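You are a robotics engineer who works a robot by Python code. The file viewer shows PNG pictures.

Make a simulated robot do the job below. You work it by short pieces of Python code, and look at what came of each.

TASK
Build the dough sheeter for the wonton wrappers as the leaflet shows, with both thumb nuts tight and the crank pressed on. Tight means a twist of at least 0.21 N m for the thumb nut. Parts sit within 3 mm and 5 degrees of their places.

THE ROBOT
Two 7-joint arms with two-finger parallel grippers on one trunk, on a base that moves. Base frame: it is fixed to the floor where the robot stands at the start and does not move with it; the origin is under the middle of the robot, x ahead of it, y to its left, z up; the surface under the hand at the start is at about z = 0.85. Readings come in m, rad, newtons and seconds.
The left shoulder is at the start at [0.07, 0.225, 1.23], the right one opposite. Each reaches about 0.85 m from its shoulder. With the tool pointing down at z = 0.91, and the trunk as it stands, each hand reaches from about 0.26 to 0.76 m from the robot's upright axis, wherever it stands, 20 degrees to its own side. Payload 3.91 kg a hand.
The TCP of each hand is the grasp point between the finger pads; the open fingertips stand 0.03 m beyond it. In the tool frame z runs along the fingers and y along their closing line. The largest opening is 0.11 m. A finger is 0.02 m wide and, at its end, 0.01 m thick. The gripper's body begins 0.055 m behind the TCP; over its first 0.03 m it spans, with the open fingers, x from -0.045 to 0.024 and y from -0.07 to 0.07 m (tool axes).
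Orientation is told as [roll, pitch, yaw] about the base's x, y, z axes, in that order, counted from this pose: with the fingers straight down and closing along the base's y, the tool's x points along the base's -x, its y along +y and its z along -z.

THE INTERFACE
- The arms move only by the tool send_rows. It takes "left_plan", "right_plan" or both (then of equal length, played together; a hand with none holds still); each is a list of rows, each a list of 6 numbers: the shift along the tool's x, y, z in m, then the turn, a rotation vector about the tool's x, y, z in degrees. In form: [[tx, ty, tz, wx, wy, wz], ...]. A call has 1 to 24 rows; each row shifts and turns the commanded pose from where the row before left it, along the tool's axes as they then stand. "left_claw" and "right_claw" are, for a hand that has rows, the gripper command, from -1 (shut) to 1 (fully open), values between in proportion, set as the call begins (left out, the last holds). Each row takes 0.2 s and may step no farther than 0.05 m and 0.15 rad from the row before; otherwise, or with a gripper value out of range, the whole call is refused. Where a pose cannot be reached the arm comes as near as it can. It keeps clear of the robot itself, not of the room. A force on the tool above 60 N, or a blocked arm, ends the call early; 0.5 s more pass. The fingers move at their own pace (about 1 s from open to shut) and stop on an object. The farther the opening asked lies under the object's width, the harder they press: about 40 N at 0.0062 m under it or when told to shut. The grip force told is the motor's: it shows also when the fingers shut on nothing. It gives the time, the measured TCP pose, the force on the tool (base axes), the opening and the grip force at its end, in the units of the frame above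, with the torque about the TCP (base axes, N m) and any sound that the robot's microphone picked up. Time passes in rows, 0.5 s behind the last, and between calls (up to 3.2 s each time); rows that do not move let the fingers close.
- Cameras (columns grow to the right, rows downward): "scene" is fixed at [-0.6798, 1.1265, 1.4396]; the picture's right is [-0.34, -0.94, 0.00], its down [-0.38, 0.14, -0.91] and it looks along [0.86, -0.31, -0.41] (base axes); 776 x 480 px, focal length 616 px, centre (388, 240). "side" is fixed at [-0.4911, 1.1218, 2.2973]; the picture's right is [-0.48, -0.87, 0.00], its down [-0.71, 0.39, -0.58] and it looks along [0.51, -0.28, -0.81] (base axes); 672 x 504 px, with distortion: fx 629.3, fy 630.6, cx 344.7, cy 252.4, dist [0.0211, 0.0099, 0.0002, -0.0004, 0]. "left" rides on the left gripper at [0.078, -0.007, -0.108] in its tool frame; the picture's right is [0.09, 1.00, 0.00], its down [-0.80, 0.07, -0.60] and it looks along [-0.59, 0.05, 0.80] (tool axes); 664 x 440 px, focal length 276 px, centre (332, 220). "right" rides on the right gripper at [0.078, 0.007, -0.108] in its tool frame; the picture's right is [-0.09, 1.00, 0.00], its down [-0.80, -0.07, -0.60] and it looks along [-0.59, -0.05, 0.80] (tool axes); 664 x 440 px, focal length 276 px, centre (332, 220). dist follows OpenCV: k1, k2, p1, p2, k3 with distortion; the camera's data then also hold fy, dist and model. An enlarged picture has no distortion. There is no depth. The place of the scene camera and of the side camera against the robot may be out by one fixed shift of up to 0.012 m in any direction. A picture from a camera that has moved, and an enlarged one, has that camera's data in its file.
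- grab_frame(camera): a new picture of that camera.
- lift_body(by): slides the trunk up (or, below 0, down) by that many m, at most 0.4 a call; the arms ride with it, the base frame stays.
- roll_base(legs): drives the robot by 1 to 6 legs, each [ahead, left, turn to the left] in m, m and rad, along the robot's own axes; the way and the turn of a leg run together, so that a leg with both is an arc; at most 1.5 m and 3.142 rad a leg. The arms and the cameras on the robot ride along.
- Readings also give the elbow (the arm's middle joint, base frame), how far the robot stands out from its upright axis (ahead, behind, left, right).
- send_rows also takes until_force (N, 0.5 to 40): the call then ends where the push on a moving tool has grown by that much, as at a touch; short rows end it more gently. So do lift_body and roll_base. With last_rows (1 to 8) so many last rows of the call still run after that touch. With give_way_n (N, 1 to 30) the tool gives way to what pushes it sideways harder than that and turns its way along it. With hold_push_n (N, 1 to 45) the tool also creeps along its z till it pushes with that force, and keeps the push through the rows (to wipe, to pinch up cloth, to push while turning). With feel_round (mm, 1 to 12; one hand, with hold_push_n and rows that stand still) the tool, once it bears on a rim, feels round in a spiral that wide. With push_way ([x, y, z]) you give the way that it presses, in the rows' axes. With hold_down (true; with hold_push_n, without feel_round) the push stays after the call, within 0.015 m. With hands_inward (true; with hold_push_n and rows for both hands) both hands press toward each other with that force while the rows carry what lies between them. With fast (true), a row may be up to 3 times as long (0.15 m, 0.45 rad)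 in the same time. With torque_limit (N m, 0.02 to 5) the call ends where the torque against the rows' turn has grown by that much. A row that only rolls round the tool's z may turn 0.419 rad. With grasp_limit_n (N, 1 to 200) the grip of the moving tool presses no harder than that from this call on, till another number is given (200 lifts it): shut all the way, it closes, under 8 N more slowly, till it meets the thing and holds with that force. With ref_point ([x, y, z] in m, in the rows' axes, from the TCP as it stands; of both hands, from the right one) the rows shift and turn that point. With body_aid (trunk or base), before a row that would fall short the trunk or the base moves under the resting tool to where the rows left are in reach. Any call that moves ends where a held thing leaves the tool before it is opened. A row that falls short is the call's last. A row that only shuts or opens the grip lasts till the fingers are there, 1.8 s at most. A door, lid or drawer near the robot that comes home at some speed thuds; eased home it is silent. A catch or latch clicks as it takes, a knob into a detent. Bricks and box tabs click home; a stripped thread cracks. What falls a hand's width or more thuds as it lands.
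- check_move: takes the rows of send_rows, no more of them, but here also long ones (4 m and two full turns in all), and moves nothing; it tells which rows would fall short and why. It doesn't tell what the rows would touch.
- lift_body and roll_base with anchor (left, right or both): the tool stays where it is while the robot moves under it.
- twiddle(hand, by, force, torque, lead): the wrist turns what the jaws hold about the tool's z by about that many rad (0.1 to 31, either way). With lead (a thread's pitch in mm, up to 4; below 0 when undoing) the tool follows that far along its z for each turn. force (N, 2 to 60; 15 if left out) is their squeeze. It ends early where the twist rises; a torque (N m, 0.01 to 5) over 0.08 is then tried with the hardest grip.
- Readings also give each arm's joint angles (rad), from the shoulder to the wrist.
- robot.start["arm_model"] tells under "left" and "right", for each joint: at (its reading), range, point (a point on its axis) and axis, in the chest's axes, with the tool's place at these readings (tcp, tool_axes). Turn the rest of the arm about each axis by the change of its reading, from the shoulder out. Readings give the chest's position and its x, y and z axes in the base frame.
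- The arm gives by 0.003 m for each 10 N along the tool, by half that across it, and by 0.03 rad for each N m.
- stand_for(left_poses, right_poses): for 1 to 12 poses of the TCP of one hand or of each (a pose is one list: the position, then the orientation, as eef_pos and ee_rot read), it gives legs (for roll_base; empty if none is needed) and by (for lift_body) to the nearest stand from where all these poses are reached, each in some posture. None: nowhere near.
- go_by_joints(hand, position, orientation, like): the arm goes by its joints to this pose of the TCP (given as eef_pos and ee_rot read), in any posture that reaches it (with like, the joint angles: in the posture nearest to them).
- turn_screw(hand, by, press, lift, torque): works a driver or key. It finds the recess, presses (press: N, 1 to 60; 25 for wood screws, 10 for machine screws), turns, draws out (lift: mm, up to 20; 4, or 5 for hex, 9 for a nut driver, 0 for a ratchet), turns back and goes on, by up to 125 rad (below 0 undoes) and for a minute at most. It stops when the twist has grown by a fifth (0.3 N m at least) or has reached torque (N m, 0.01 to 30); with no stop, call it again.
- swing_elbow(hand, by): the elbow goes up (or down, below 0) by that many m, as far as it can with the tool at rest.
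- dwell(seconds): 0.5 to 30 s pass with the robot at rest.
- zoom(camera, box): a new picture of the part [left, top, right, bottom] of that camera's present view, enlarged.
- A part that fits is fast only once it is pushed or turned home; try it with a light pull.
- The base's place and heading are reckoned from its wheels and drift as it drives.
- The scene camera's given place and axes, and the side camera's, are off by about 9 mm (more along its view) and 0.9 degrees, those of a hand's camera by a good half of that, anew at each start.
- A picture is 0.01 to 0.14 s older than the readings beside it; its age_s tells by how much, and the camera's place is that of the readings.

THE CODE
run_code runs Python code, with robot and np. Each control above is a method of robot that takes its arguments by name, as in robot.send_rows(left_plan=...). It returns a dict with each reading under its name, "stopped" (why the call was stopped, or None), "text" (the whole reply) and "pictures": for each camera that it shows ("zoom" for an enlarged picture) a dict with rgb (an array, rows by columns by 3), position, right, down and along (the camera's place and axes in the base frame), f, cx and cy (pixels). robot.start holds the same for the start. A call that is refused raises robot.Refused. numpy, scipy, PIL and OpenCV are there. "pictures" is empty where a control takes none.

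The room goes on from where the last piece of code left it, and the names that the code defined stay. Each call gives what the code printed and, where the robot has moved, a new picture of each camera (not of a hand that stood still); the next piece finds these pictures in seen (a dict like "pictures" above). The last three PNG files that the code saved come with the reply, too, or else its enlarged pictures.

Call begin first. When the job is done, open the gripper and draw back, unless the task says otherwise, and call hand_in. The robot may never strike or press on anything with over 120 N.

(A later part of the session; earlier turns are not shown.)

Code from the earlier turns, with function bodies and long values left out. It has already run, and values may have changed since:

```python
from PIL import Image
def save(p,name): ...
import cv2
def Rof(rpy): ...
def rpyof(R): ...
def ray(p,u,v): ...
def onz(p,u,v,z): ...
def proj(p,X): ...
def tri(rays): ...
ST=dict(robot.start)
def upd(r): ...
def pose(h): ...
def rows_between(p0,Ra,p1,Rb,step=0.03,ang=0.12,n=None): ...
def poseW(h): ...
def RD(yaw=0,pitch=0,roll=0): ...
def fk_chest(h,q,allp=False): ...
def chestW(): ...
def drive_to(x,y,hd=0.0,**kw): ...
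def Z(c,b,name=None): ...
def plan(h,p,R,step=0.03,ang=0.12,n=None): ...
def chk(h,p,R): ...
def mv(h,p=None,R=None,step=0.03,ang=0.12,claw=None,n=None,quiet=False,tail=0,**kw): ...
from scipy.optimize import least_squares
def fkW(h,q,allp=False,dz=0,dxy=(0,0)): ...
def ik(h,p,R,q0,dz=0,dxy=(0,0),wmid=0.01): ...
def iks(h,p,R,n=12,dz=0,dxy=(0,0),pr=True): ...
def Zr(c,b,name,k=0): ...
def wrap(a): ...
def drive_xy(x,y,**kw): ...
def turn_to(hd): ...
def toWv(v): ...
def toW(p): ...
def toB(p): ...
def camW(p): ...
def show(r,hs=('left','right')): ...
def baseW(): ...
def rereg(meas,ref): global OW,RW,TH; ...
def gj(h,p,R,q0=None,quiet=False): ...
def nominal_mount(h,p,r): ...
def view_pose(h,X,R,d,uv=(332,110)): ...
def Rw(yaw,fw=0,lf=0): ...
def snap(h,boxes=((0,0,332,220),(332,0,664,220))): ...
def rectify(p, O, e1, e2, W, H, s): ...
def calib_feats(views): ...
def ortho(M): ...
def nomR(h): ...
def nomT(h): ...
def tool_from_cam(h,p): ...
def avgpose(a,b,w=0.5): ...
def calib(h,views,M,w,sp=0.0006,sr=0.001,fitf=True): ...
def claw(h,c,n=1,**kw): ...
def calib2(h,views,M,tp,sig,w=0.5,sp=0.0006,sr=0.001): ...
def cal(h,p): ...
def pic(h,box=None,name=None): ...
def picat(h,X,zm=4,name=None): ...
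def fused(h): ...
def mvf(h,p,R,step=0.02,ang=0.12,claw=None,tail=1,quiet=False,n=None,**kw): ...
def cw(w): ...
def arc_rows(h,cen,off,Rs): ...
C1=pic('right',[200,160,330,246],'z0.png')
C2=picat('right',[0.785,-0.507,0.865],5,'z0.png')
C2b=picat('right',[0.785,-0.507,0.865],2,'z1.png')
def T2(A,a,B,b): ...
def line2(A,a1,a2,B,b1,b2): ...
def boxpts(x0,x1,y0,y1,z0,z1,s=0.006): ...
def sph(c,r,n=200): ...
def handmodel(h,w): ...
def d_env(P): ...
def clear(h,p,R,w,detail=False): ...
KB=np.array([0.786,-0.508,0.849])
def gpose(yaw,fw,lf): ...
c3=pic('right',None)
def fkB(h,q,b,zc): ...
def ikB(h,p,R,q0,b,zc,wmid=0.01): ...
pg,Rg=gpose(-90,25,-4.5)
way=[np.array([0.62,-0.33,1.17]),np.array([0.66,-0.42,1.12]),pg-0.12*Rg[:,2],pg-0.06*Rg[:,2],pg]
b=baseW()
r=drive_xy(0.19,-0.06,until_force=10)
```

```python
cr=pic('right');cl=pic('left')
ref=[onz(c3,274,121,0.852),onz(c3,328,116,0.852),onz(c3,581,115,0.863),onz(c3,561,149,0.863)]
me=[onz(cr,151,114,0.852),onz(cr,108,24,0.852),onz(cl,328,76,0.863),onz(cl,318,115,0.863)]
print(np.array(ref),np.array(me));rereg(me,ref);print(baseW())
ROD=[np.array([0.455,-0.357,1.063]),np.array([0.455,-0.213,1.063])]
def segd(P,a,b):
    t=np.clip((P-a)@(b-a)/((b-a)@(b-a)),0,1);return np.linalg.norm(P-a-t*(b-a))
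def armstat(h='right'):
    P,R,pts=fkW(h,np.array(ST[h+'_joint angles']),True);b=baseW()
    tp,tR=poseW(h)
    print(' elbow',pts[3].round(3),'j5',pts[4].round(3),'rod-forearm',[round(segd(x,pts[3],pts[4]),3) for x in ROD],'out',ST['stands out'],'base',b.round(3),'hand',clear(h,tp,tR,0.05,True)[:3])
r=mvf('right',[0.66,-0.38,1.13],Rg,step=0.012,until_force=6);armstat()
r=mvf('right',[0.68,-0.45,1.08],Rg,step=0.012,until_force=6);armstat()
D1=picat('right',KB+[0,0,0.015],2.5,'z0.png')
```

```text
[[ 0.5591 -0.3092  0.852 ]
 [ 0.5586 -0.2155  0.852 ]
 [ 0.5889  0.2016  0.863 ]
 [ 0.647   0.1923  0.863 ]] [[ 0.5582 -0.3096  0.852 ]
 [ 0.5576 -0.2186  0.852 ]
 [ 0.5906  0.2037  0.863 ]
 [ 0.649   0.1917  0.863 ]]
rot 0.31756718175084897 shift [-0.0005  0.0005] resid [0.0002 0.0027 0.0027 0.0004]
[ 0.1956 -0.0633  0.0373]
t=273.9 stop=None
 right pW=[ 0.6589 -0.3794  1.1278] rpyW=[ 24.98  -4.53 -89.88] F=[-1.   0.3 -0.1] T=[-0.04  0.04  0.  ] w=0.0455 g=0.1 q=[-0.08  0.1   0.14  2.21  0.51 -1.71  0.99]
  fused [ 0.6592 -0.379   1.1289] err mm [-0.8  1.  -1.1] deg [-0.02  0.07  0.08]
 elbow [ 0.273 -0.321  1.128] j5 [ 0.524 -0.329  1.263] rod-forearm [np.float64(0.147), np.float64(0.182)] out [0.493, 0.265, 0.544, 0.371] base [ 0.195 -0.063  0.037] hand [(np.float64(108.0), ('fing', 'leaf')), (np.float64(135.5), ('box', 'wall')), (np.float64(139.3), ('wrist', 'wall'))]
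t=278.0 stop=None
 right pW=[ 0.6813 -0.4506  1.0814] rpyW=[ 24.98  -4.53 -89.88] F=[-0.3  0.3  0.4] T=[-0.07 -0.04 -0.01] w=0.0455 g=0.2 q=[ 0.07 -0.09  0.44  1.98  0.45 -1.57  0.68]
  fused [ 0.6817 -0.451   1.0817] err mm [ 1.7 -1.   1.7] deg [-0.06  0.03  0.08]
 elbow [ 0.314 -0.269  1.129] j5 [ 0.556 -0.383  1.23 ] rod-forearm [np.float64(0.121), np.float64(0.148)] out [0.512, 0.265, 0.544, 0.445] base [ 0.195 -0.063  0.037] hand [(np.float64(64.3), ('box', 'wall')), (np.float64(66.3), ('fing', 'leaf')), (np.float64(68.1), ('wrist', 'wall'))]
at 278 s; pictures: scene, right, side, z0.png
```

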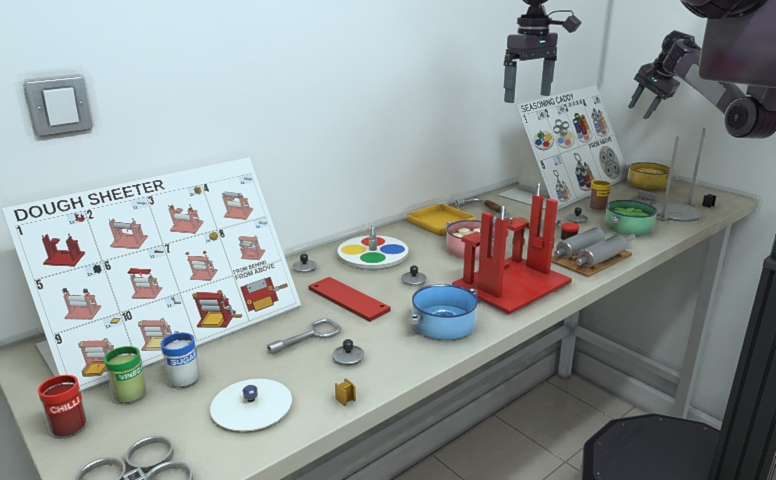

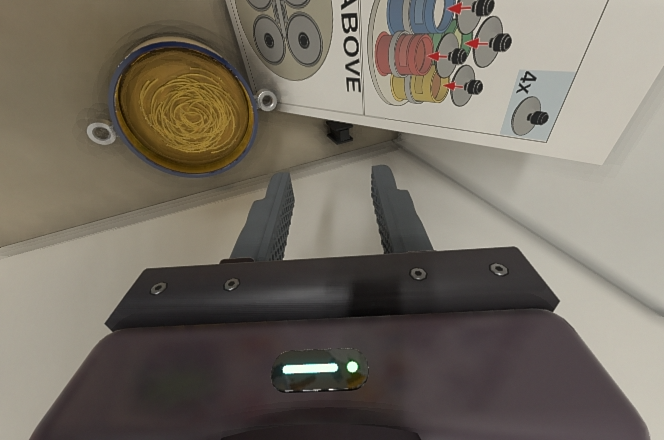

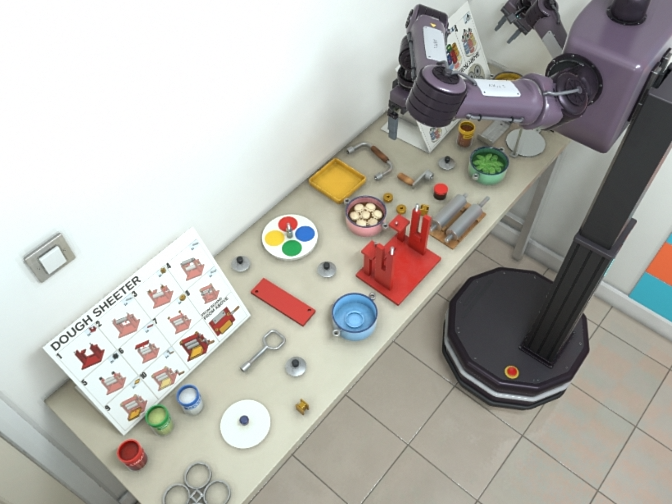

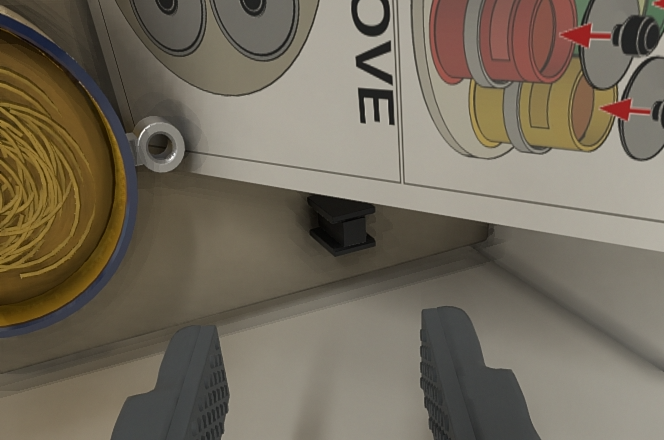

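```python
def draw(p,segs,name,col=(0,255,0),pts=(),gain=1.0,sc=1):
    im=np.clip(np.array(p['rgb']).astype(float)*gain,0,255).astype(np.uint8)
    if sc!=1: im=cv2.resize(im,None,fx=sc,fy=sc,interpolation=cv2.INTER_CUBIC)
    for a,b in segs:
        A=(proj(p,a)+.5)*sc-.5;B=(proj(p,b)+.5)*sc-.5
        cv2.line(im,tuple(int(round(x*16)) for x in A),tuple(int(round(x*16)) for x in B),col,1,cv2.LINE_AA,4)
    for a in pts:
        A=(proj(p,a)+.5)*sc-.5;cv2.circle(im,tuple(int(round(x*16)) for x in A),32,(255,0,255),-1,cv2.LINE_AA,4)
    Image.fromarray(im).save(name)
def boxsegs(c,d,R=np.eye(3)):
    V=[np.array(c)+R@(np.array([i,j,k])*np.array(d)/2) for i in(-1,1) for j in(-1,1) for k in(-1,1)]
    return [(V[a],V[b]) for a in range(8) for b in range(a) if bin(a^b).count('1')==1]
D2=pic('right')
print('ear',T2(C2,(510,52),D1,(161,147)),T2(C1,(363,73),D1,(161,147)))
print('leafpt',T2(C2,(455,413),D1,(403,184)),T2(C1,(356,364),D1,(403,184)))
print('edge',line2(C2,(467,25),(420,439),D1,(190,171),(663,253)))
print('wallcorner',line2(C2b,(297,272),(238,430),D2,(397,143),(663,316)))
print('table corner',T2(C2,(249,394),D1,(487,241)),onz(D1,487,241,0.849),onz(D2,0,243,0.849))
print('blk',T2(C2,(293,278),D1,(376,244)),T2(C2,(290,224),D1,(336,254)),T2(C2,(352,283),D1,(376,209)),T2(C2,(351,231),D1,(332,220)))
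Dz=picat('right',KB+[0,0,0.015],6)
draw(Dz,boxsegs(KB+[0,0,0.015],[0.024,0.021,0.03]),'z0.png',gain=2.0)
```

```text
ear (array([ 0.6991, -0.4485,  0.8925]), 0.7) (array([ 0.7011, -0.4516,  0.8845]), 0.1)
leafpt (array([ 0.7622, -0.4501,  0.9743]), 1.4) (array([ 0.7687, -0.4549,  0.9645]), 0.7)
edge [array([ 0.7104, -0.4617,  0.8888]), array([ 0.8025, -0.4544,  1.0536])]
wallcorner [array([ 0.9009, -0.5613,  0.8466]), array([ 0.914 , -0.5731,  1.1833])]
table corner (array([ 0.8997, -0.5524,  0.8473]), 1.3) [ 0.8997 -0.5527  0.849 ] [ 0.4054 -0.5501  0.849 ]
blk (array([ 0.8052, -0.5208,  0.8764]), 0.9) (array([ 0.782 , -0.521 ,  0.8753]), 1.1) (array([ 0.8023, -0.4993,  0.8803]), 1.8) (array([ 0.7764, -0.4983,  0.8833]), 1.6)
at 278 s; pictures: z0.png
```

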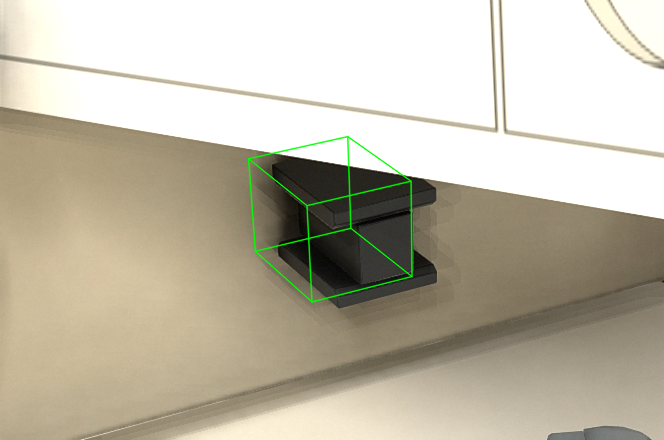

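```python
print(onz(Dz,273,166,0.849),onz(Dz,279,256,0.849))
r=mvf('right',[0.71,-0.485,1.02],Rg,step=0.01,until_force=5);armstat()
E1=picat('right',KB+[0,0,0.015],2.5,'z1.png');E2=pic('right')
Ez=picat('right',KB+[0,0,0.015],6)
draw(Ez,boxsegs(KB+[0.0045,-0.0015,0.015],[0.024,0.021,0.03]),'z0.png',gain=2.0)
```

```text
[ 0.7797 -0.5004  0.849 ] [ 0.7798 -0.5211  0.849 ]
t=282.1 stop=None
 right pW=[ 0.7089 -0.4839  1.0191] rpyW=[ 24.98  -4.53 -89.88] F=[0.1 0.4 0.3] T=[0.03 0.01 0.01] w=0.0455 g=0.1 q=[ 0.21 -0.17  0.63  1.73  0.36 -1.38  0.56]
  fused [ 0.7092 -0.4836  1.0192] err mm [-0.8  1.4 -0.8] deg [-0.04  0.06  0.09]
 elbow [ 0.353 -0.248  1.138] j5 [ 0.585 -0.409  1.182] rod-forearm [np.float64(0.102), np.float64(0.121)] out [0.538, 0.265, 0.544, 0.477] base [ 0.195 -0.063  0.037] hand [(np.float64(18.5), ('fing', 'leaf')), (np.float64(31.1), ('box', 'wall')), (np.float64(34.9), ('wrist', 'wall'))]
at 282 s; pictures: scene, right, side, z1.png, z0.png
```

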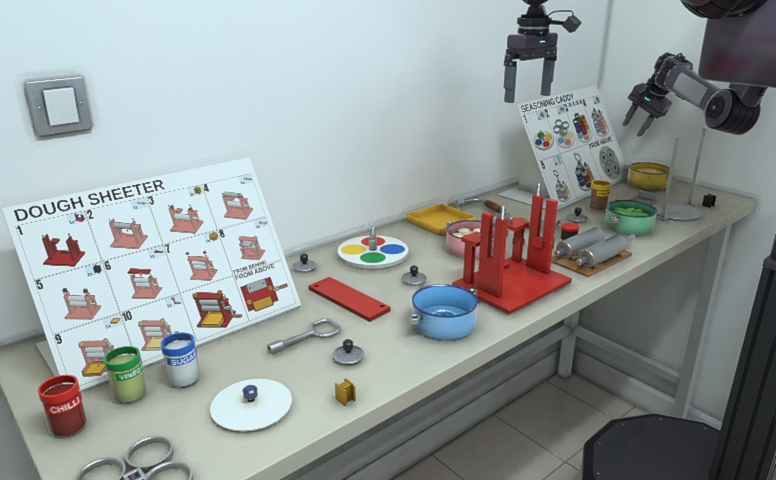

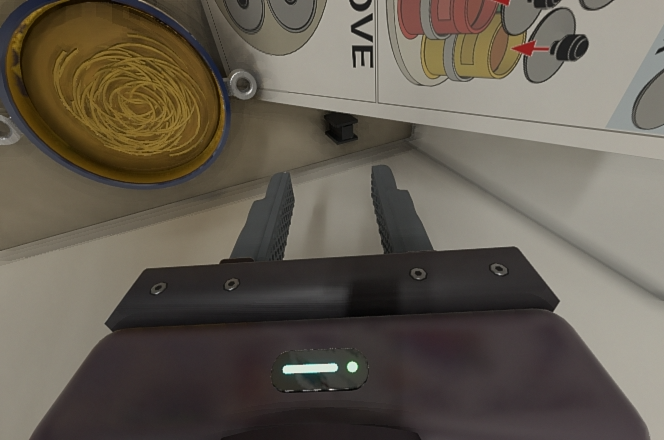

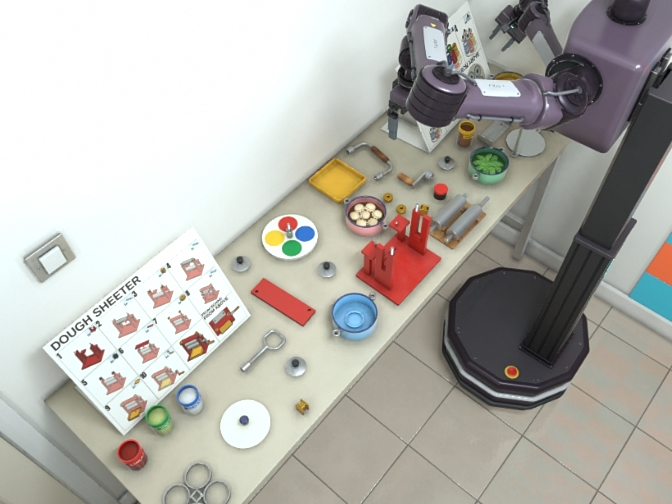

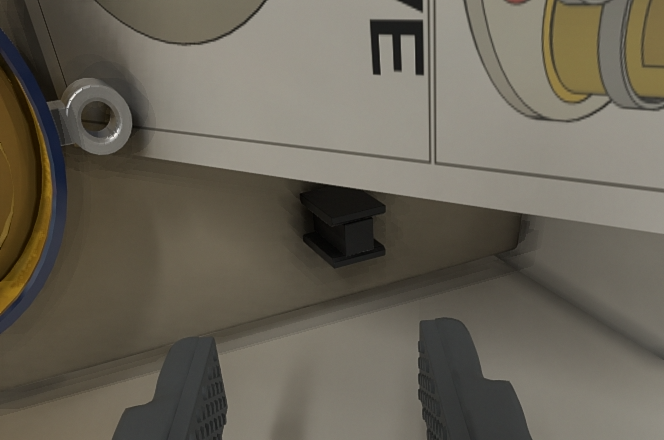

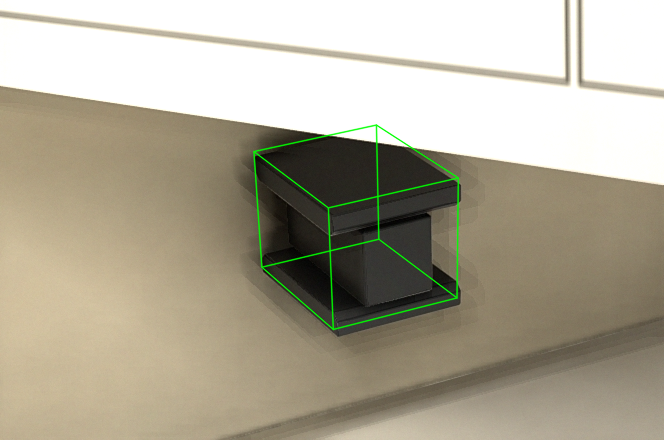

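```python
print('leafpt',T2(D1,(403,184),E1,(432,163)),'ear',T2(D1,(161,147),E1,(97,117)))
KB=np.array([0.791,-0.510,0.849])
def d_env(P):
    D={}
    D['wall']=P[:,1]+0.559;D['back']=0.89-P[:,0]
    o=np.array([0.704,0,0.878]);e=np.array([0.0588,0,0.1093]);e/=np.linalg.norm(e);nn=np.array([-e[2],0,e[0]])
    a=(P-o)@e;b=(P-o)@nn
    da=np.maximum(np.maximum(-0.035-a,a-0.26),0);db=np.maximum(np.maximum(b,-0.004-b),0);dt=np.maximum(-0.462-P[:,1],0)
    D['leaf']=np.sqrt(da**2+db**2+dt**2)
    dr=np.maximum(np.hypot(P[:,0]-0.632,P[:,1]+0.449)-0.062,0);D['pot']=np.hypot(dr,np.maximum(P[:,2]-0.90,0))
    dr=np.maximum(np.hypot(P[:,0]-0.699,P[:,1]+0.449)-0.012,0);D['ear']=np.hypot(dr,np.maximum(P[:,2]-0.902,0))
    return D
ph=np.radians(24);Rg=Rw(-90,24,-4.5)
tip=KB+[-0.012,0.0005,0]+0.0165*np.array([np.cos(ph),0,np.sin(ph)])+0.010*np.array([-np.sin(ph),0,np.cos(ph)])
pg=tip-0.03*Rg[:,2];print(pg,clear('right',pg,Rg,0.044,True))
r=mvf('right',pg-0.11*Rg[:,2],Rg,step=0.008,until_force=4,claw=cw(0.044));armstat()
if not r['stopped']:
    r=mvf('right',pg-0.06*Rg[:,2],Rg,step=0.005,until_force=4);armstat()
F1=picat('right',KB+[0,0,0.015],2.5,'z1.png')
```

```text
leafpt (array([ 0.7701, -0.4562,  0.9622]), 0.4) ear (array([ 0.6965, -0.4452,  0.906 ]), 0.2)
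[ 0.7778 -0.5073  0.8922] [(np.float64(5.4), ('cam', 'leaf')), (np.float64(7.3), ('ring', 'leaf')), (np.float64(9.7), ('box', 'wall')), (np.float64(11.7), ('body', 'leaf')), (np.float64(13.6), ('wrist', 'wall')), (np.float64(19.0), ('ring', 'wall'))]
t=284.8 stop=None
 right pW=[ 0.7341 -0.5007  0.9921] rpyW=[ 24.18  -4.18 -90.23] F=[-0.5  1.5 -0.4] T=[-0.04 -0.01 -0.04] w=0.0436 g=0.0 q=[ 0.3  -0.13  0.69  1.55  0.33 -1.3   0.56]
  fused [ 0.7337 -0.5007  0.9922] err mm [ 0.6 -1.2 -0.1] deg [ 0.17 -0.25 -0.2 ]
 elbow [ 0.38  -0.26   1.146] j5 [ 0.611 -0.428  1.163] rod-forearm [np.float64(0.096), np.float64(0.117)] out [0.562, 0.265, 0.544, 0.495] base [ 0.195 -0.063  0.037] hand [(np.float64(16.3), ('box', 'wall')), (np.float64(19.6), ('wrist', 'wall')), (np.float64(24.6), ('fing', 'leaf'))]
t=287.3 stop=None
 right pW=[ 0.7538 -0.5018  0.9454] rpyW=[ 24.18  -4.18 -90.23] F=[ 0.7 -0.1 -0.2] T=[-0.04  0.04 -0.03] w=0.0436 g=0.1 q=[ 0.37 -0.12  0.76  1.35  0.27 -1.16  0.56]
  fused [ 0.7539 -0.5029  0.946 ] err mm [ 0.5  0.2 -0.8] deg [ 0.19 -0.27 -0.15]
 elbow [ 0.399 -0.264  1.152] j5 [ 0.628 -0.432  1.127] rod-forearm [np.float64(0.09), np.float64(0.115)] out [0.581, 0.265, 0.544, 0.498] base [ 0.195 -0.063  0.037] hand [(np.float64(9.0), ('body', 'leaf')), (np.float64(15.2), ('box', 'wall')), (np.float64(18.5), ('wrist', 'wall'))]
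at 287 s; pictures: scene, right, side, z1.png
```

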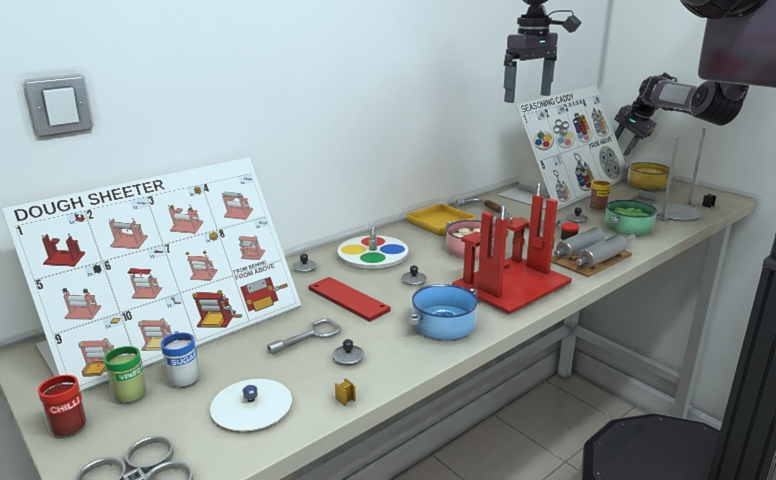

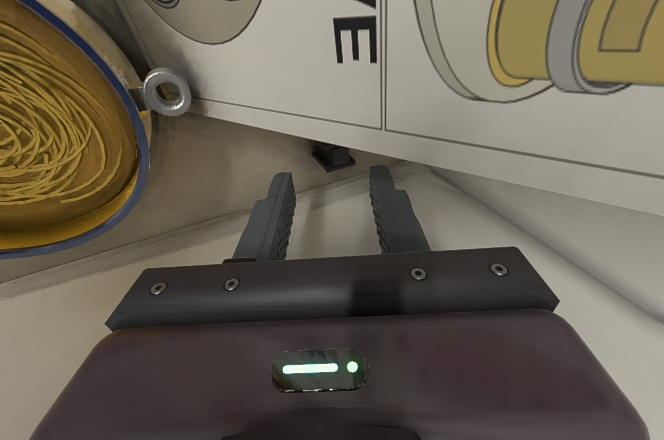

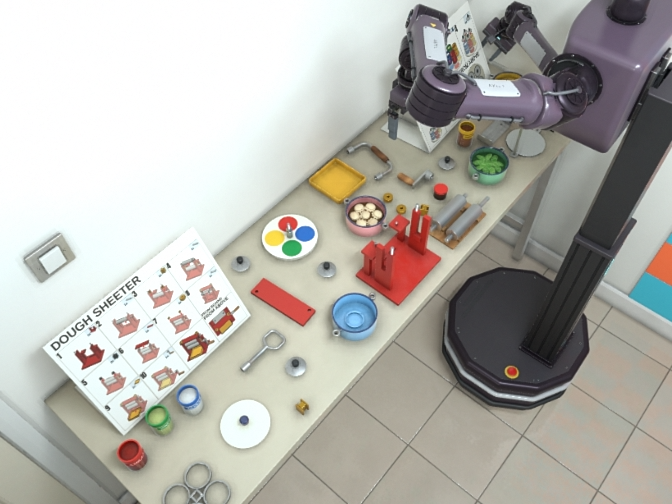

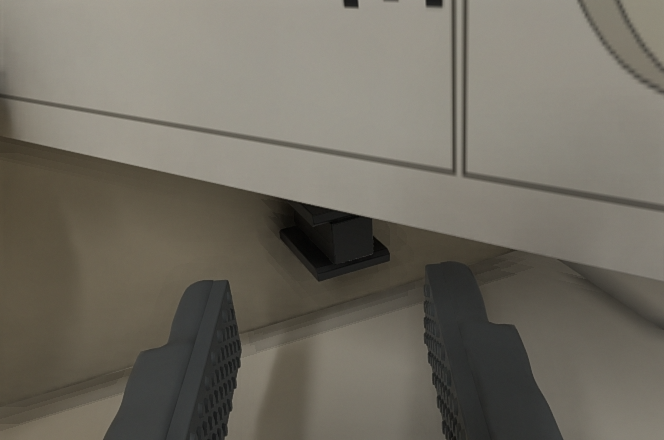

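```python
X1=T2(E1,(432,163),F1,(459,175));print(X1,T2(D1,(403,184),F1,(459,175)))
o=np.array([0.704,0,0.878]);e=np.array([0.0588,0,0.1093]);e/=np.linalg.norm(e);nn=np.array([-e[2],0,e[0]]);print('plane offset',(X1[0]-o)@nn)
ph=np.radians(25.5);Rg=Rw(-90,25.5,-4.5)
tip=KB+[-0.012,0.0,0]+0.017*np.array([np.cos(ph),0,np.sin(ph)])+0.0095*np.array([-np.sin(ph),0,np.cos(ph)])
pg=tip-0.03*Rg[:,2];print(pg,clear('right',pg,Rg,0.044,True))
r=mvf('right',pg-0.035*Rg[:,2],Rg,step=0.004,until_force=4);armstat()
F2=picat('right',KB+[0,0,0.015],2.5,'z0.png')
if not r['stopped']:
    r=mvf('right',pg,Rg,step=0.003,until_force=4);armstat()
F3=picat('right',KB+[0,0,0.015],2.5,'z1.png')
```

```text
(array([ 0.7594, -0.4495,  0.9787]), 0.3) (array([ 0.7632, -0.4517,  0.974 ]), 0.3)
plane offset -0.0010791546433045888
[ 0.7773 -0.5079  0.8919] [(np.float64(7.8), ('cam', 'leaf')), (np.float64(9.1), ('box', 'wall')), (np.float64(9.4), ('ring', 'leaf')), (np.float64(12.1), ('body', 'leaf')), (np.float64(12.9), ('wrist', 'wall')), (np.float64(17.0), ('body', 'pot'))]
t=289.1 stop=None
 right pW=[ 0.761  -0.5065  0.9233] rpyW=[ 25.15  -4.58 -89.71] F=[ 0.1 -0.3 -0.1] T=[-0.01 -0.    0.  ] w=0.0436 g=0.1 q=[ 0.4  -0.1   0.81  1.25  0.22 -1.08  0.56]
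  fused [ 0.7605 -0.5069  0.924 ] err mm [-1.7 -1.5  0.7] deg [-0.16  0.35  0.22]
 elbow [ 0.407 -0.268  1.156] j5 [ 0.631 -0.439  1.109] rod-forearm [np.float64(0.087), np.float64(0.116)] out [0.589, 0.265, 0.544, 0.503] base [ 0.195 -0.063  0.037] hand [(np.float64(10.3), ('box', 'wall')), (np.float64(11.4), ('body', 'leaf')), (np.float64(14.1), ('wrist', 'wall'))]
t=292.5 stop=stopped in row 14 (right hand): the force on the tool changed by as much as was asked; the commanded pose now lies on the row's line, as far along as the tool got
 right pW=[ 0.7773 -0.5068  0.8917] rpyW=[ 25.44  -4.58 -89.77] F=[-0.1 -0.3 -0.5] T=[ 0.03 -0.    0.  ] w=0.0436 g=0.2 q=[ 0.45 -0.06  0.84  1.07  0.18 -0.96  0.57]
 >stopped in row 14 (right hand): the force on the tool changed by as much as was asked; the commanded pose now lies on the row's line, as far along as the tool got
  fused [ 0.7768 -0.5067  0.8919] err mm [-0.5  1.1 -0. ] deg [-0.12 -0.02  0.16]
 elbow [ 0.422 -0.281  1.162] j5 [ 0.644 -0.442  1.084] rod-forearm [np.float64(0.087), np.float64(0.124)] out [0.605, 0.265, 0.544, 0.503] base [ 0.195 -0.063  0.037] hand [(np.float64(7.9), ('cam', 'leaf')), (np.float64(8.7), ('ring', 'leaf')), (np.float64(10.1), ('box', 'wall'))]
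at 293 s; pictures: scene, right, side, z0.png, z1.png
```

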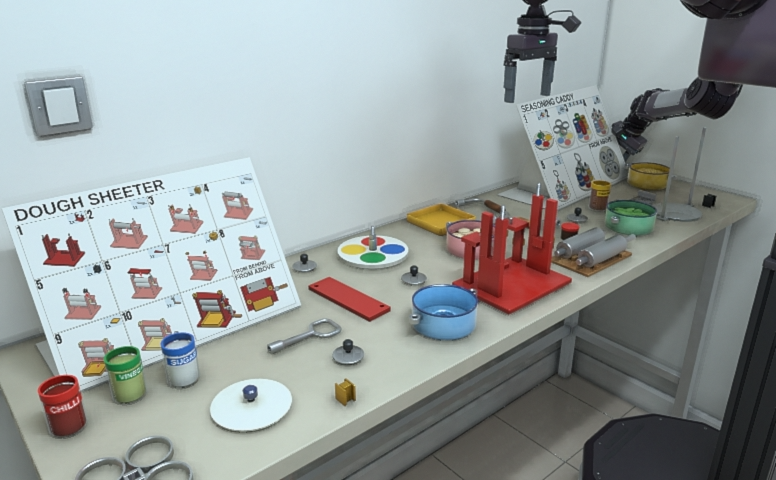

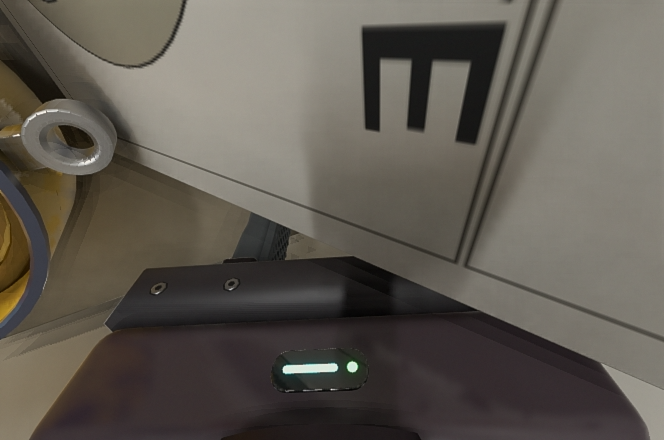

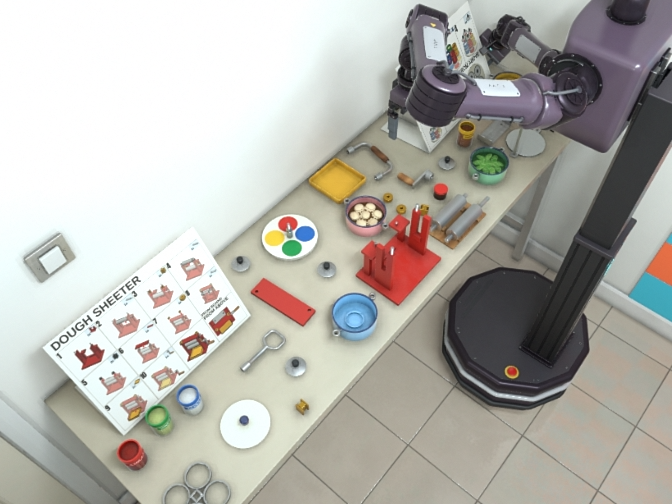

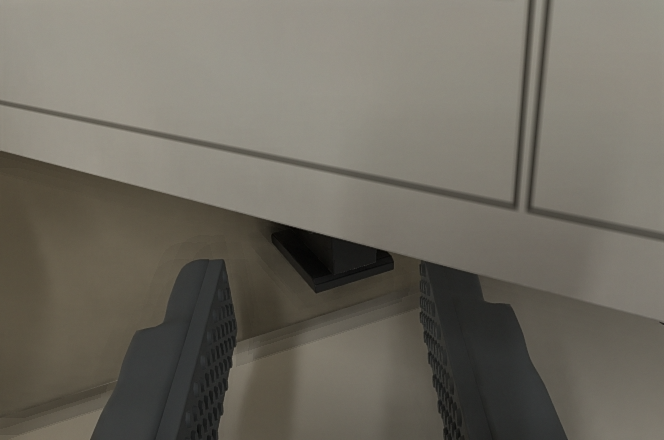

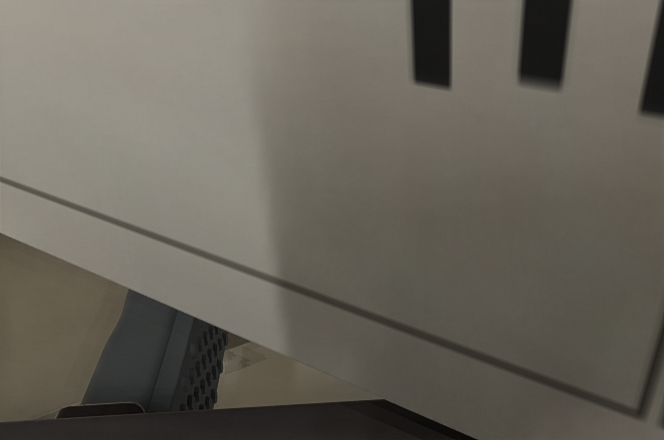

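```python
r=claw('right',-1,10,grasp_limit_n=7);show(r,('right',))
r=claw('right',-1,6,grasp_limit_n=18);show(r,('right',))
```

```text
t=295.9 stop=None
 right pW=[ 0.7775 -0.5061  0.8939] rpyW=[ 25.61  -4.58 -89.94] F=[-1.3 -0.3  4.1] T=[ 0.01  0.04 -0.01] w=0.0295 g=5.6 q=[ 0.46 -0.06  0.84  1.07  0.18 -0.96  0.58]
t=297.2 stop=None
 right pW=[ 0.7761 -0.5067  0.8966] rpyW=[ 25.38  -4.35 -90.  ] F=[-4.6  0.7  7.6] T=[ 0.01  0.17 -0.02] w=0.027 g=14.9 q=[ 0.46 -0.06  0.84  1.07  0.19 -0.97  0.58]
at 297 s; pictures: scene, right, side
```

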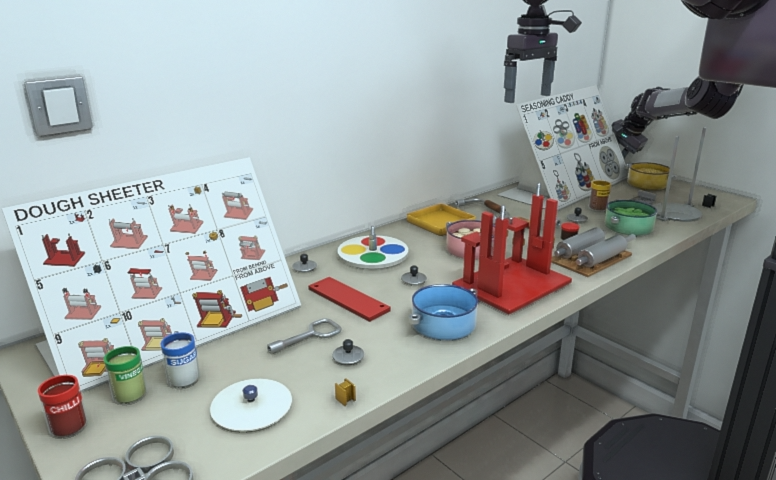

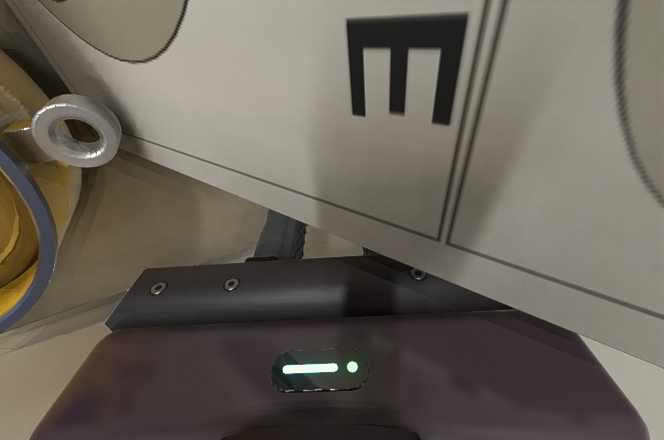

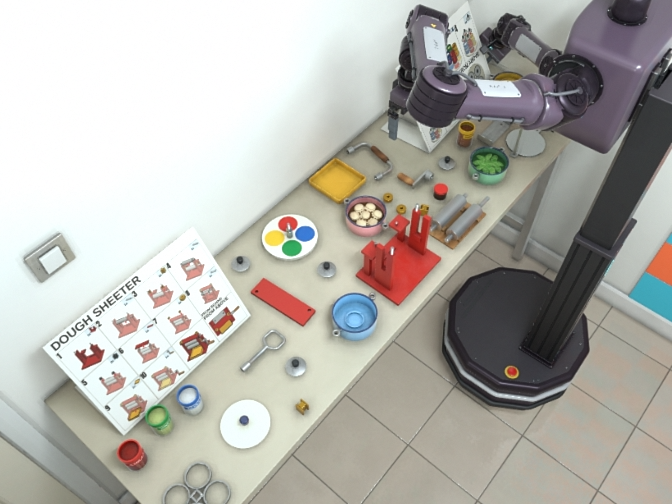

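```python
r=upd(robot.send_rows(right_plan=[[0,0,-0.0015,0,0,0]]*5+[[0]*6]*5));show(r,('right',))
```

```text
t=299.3 stop=None
 right pW=[ 0.775  -0.5056  0.9002] rpyW=[ 26.01  -4.76 -90.05] F=[-0.4 -0.4  2.5] T=[-0.03 -0.02  0.03] w=0.0235 g=15.5 q=[ 0.44 -0.08  0.84  1.12  0.18 -0.98  0.57]
at 299 s; pictures: scene, right, side
```

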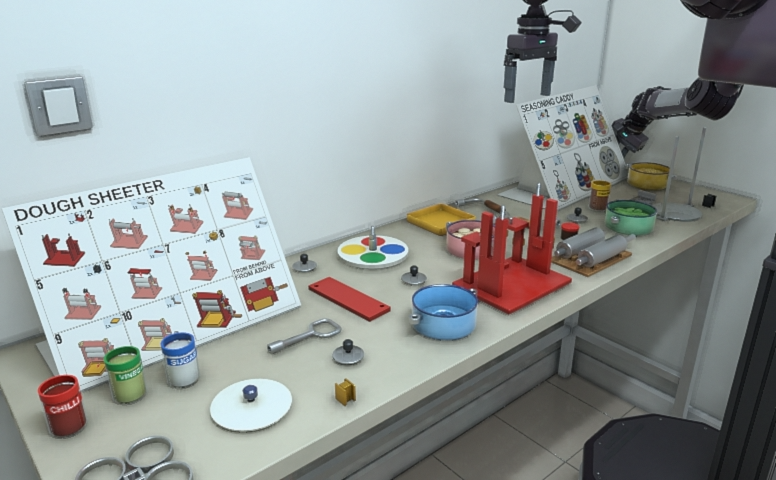

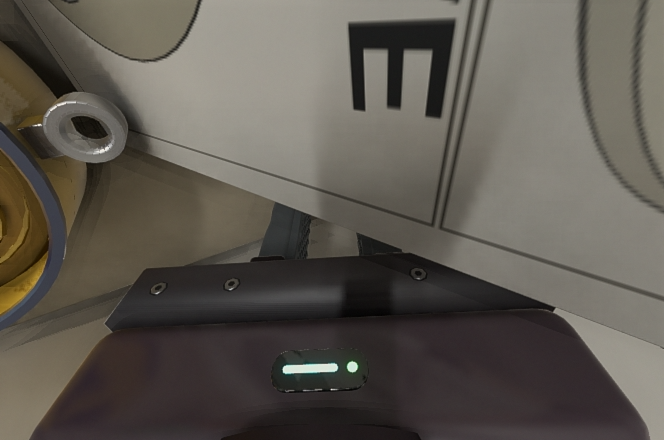

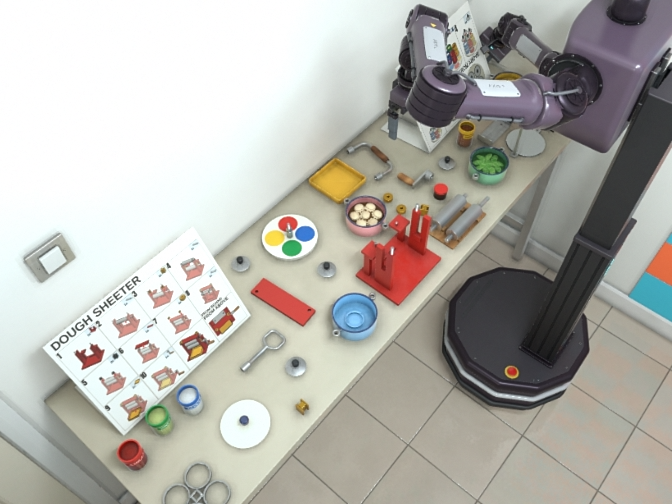

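```python
p0,Ra=fused('right')
for d in([-0.015,0,0.004],[-0.03,0,0.008],[-0.045,0,0.012]):print(clear('right',p0+d,Rg,0.044,True)[:3])
r=mvf('right',p0+[-0.003,0,0.005],Rg,step=0.002,until_force=6,quiet=True)
r=mvf('right',p0+[-0.045,0,0.012],Rg,step=0.004,until_force=5);armstat()
F3=pic('right',[240,130,410,243],'z1.png')
```

```text
[(np.float64(10.6), ('body', 'leaf')), (np.float64(10.9), ('box', 'wall')), (np.float64(14.7), ('wrist', 'wall'))]
[(np.float64(10.9), ('box', 'wall')), (np.float64(11.9), ('body', 'leaf')), (np.float64(14.7), ('wrist', 'wall'))]
[(np.float64(10.9), ('box', 'wall')), (np.float64(11.0), ('fing', 'pot')), (np.float64(13.2), ('body', 'leaf'))]
t=303.0 stop=None
 right pW=[ 0.7302 -0.5053  0.9109] rpyW=[ 25.55  -4.41 -90.  ] F=[-0.6  0.2 -0.2] T=[-0.01  0.   -0.01] w=0.0235 g=15.6 q=[ 0.34 -0.16  0.88  1.34  0.16 -1.08  0.54]
  fused [ 0.7292 -0.5062  0.9119] err mm [-0.3 -0.1 -0.7] deg [ 0.03  0.   -0.  ]
 elbow [ 0.39  -0.251  1.15 ] j5 [ 0.601 -0.436  1.096] rod-forearm [np.float64(0.073), np.float64(0.108)] out [0.548, 0.265, 0.544, 0.501] base [ 0.195 -0.063  0.037] hand [(np.float64(8.3), ('fing', 'pot')), (np.float64(11.6), ('box', 'wall')), (np.float64(12.5), ('body', 'leaf'))]
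at 303 s; pictures: scene, right, side, z1.png
```

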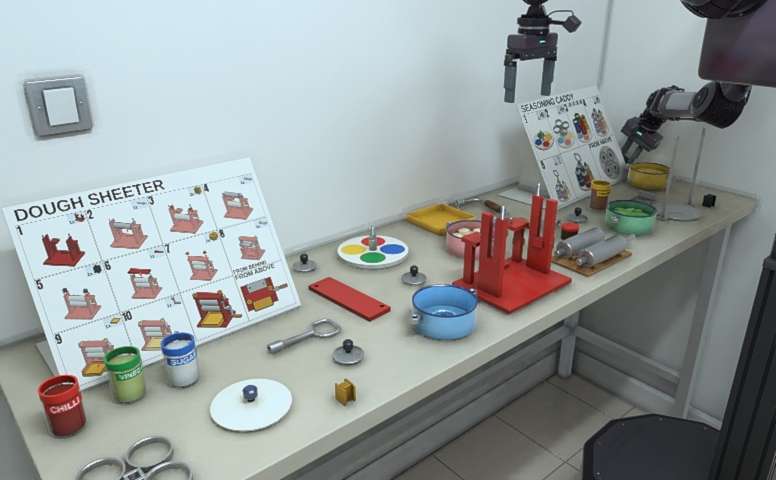

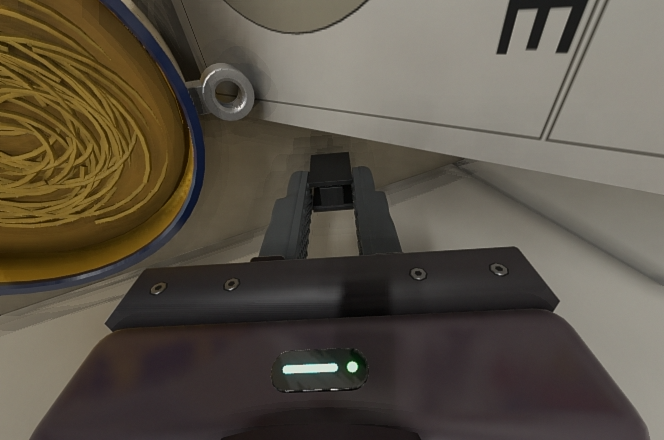

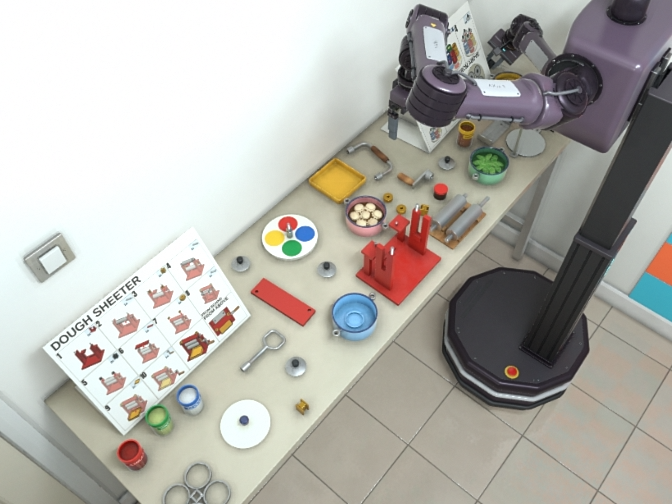

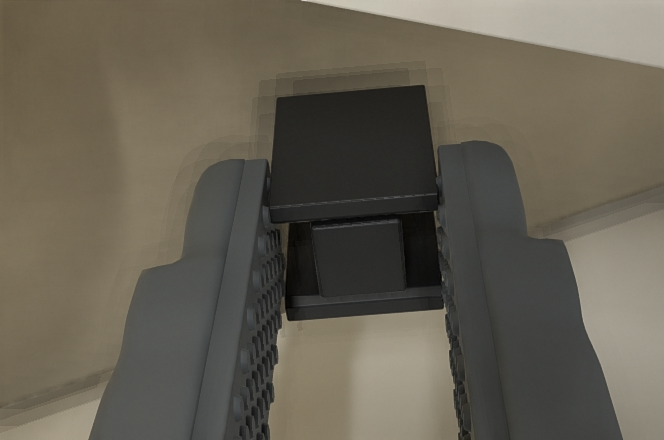

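```python
def toolray(p,u,v):
    o,d=ray(p,u,v);return p['tR'].T@(o-p['tp']),p['tR'].T@d
def on_tool(p,u,v,ax,val):
    o,d=toolray(p,u,v);return o+d*(val-o[ax])/d[ax]
def pair_tool(p,a,b,w):
    oa,da=toolray(p,*a);ob,db=toolray(p,*b)
    s=least_squares(lambda x:(ob+x[1]*db)-(oa+x[0]*da)-np.array([0,w,0]),[0.15,0.15]).x
    return (oa+s[0]*da+ob+s[1]*db)/2
print(pair_tool(F3,(277,98),(424,85),0.024),pair_tool(F3,(270,208),(437,193),0.024),pair_tool(F3,(287,321),(444,308),0.024))
r=upd(robot.dwell(seconds=3))
F4=pic('right',[240,130,410,243])
def diffshift(A,B,box):
    a=cv2.cvtColor(np.array(A['rgb']),cv2.COLOR_RGB2GRAY)[box[1]:box[3],box[0]:box[2]];b=cv2.cvtColor(np.array(B['rgb']),cv2.COLOR_RGB2GRAY)
    m=cv2.matchTemplate(b,a,cv2.TM_CCOEFF_NORMED);_,v,_,l=cv2.minMaxLoc(m);return (l[0]-box[0],l[1]-box[1]),round(v,3)
print(diffshift(F3,F4,(290,180,420,310)))
p0,Ra=fused('right')
r=mvf('right',p0+[-0.012,0.003,0.06],Rg,step=0.005,until_force=5);armstat()
F4=pic('right',[240,130,410,243],'z0.png');print(diffshift(F3,F4,(290,180,420,310)))
```

```text
[ 0.0101 -0.0004  0.051 ] [ 0.006  -0.0001  0.0218] [-0.0128  0.0001  0.0203]
((0, 0), 0.996)
t=309.1 stop=None
 right pW=[ 0.7189 -0.5023  0.9732] rpyW=[ 25.55  -4.41 -90.11] F=[0.4 0.5 0.1] T=[0.01 0.05 0.02] w=0.0235 g=15.7 q=[ 0.29 -0.18  0.78  1.56  0.25 -1.25  0.54]
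  fused [ 0.7189 -0.5021  0.9741] err mm [1.4 1.  2.3] deg [ 0.08  0.   -0.06]
 elbow [ 0.375 -0.244  1.145] j5 [ 0.593 -0.429  1.146] rod-forearm [np.float64(0.09), np.float64(0.111)] out [0.538, 0.265, 0.544, 0.497] base [ 0.195 -0.063  0.037] hand [(np.float64(14.7), ('box', 'wall')), (np.float64(18.4), ('wrist', 'wall')), (np.float64(23.9), ('ring', 'wall'))]
((0, 0), 0.974)
at 309 s; pictures: scene, right, side, z0.png
```

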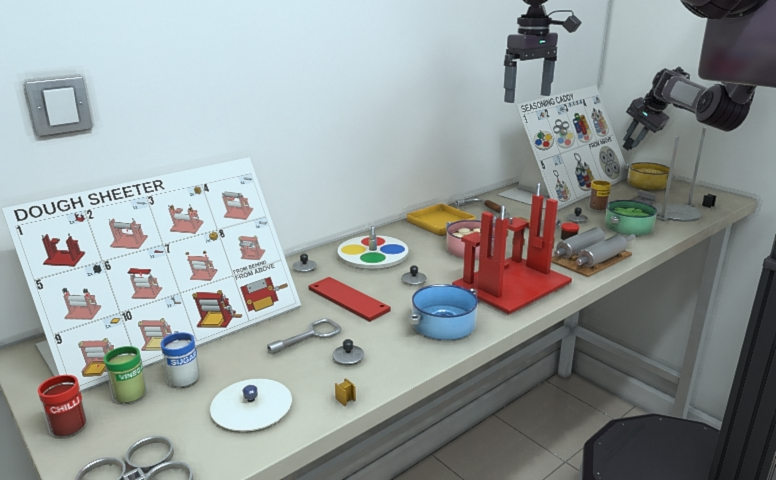

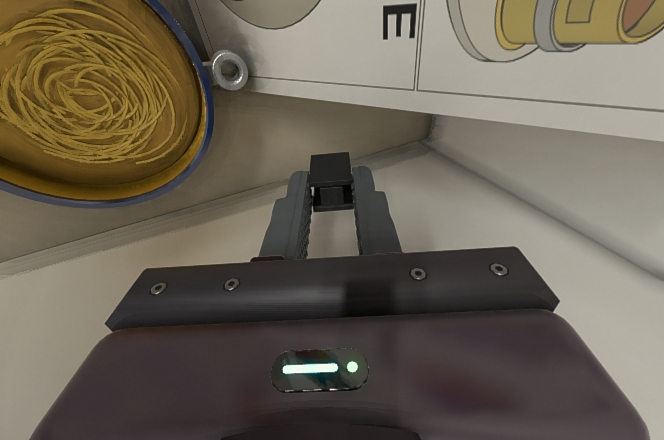

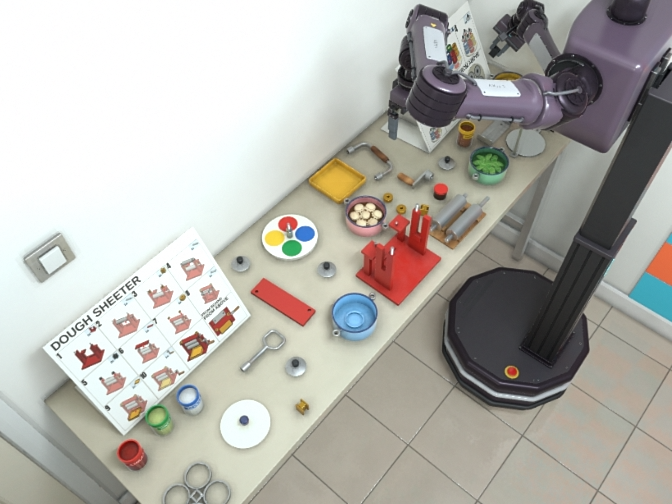

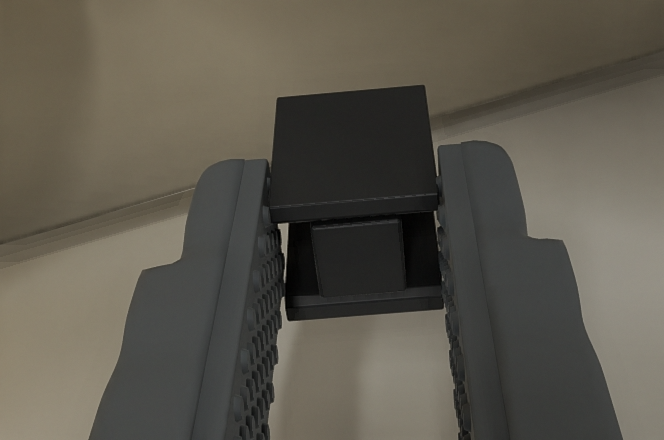

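```python
r=mvf('right',[0.68,-0.45,1.06],Rg,step=0.008,until_force=6,quiet=True);armstat()
r=mvf('right',[0.64,-0.33,1.08],Rw(-80,20,0),step=0.012,quiet=True);armstat()
F4=pic('right',[240,130,410,243]);print(diffshift(F3,F4,(290,180,420,310)))
def ortho_img(p,n0,n1,t0,t1,z,s=0.001,grid=0.05):
    O=np.array([n1,t1,z]);W=int((t1-t0)/s);H=int((n1-n0)/s)
    im,mk,_=rectify(p,O,np.array([0,-1.,0]),np.array([-1.,0,0]),W,H,s);im=np.ascontiguousarray(im)
    if grid:
        for t in np.arange(np.ceil(t0/grid)*grid,t1,grid):
            u=int(round((t1-t)/s));cv2.line(im,(u,0),(u,H),(0,255,255),1);cv2.putText(im,'%.2f'%t,(u+2,12),0,0.4,(0,0,0),1)
        for n in np.arange(np.ceil(n0/grid)*grid,n1,grid):
            v=int(round((n1-n)/s));cv2.line(im,(0,v),(W,v),(0,255,255),1);cv2.putText(im,'%.2f'%n,(2,v-2),0,0.4,(0,0,0),1)
    return im
r=mv('left',[0.53,0.28,1.25],RD(0),quiet=True)
cl=pic('left')
Image.fromarray(ortho_img(cl,0.35,0.9,-0.2,0.8,0.85)).save('z0.png')
```

```text
elbow [ 0.311 -0.246  1.131] j5 [ 0.549 -0.382  1.21 ] rod-forearm [np.float64(0.118), np.float64(0.138)] out [0.499, 0.265, 0.544, 0.445] base [ 0.195 -0.063  0.037] hand [(np.float64(60.6), ('fing', 'leaf')), (np.float64(67.6), ('box', 'wall')), (np.float64(71.2), ('wrist', 'wall'))]
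 elbow [ 0.247 -0.294  1.127] j5 [ 0.513 -0.303  1.23 ] rod-forearm [np.float64(0.146), np.float64(0.16)] out [0.471, 0.265, 0.544, 0.33] base [ 0.195 -0.063  0.037] hand [(np.float64(103.4), ('fing', 'leaf')), (np.float64(145.6), ('fing', 'pot')), (np.float64(148.5), ('body', 'leaf'))]
((0, 0), 0.951)
at 319 s; pictures: scene, right, left, side, z0.png
```

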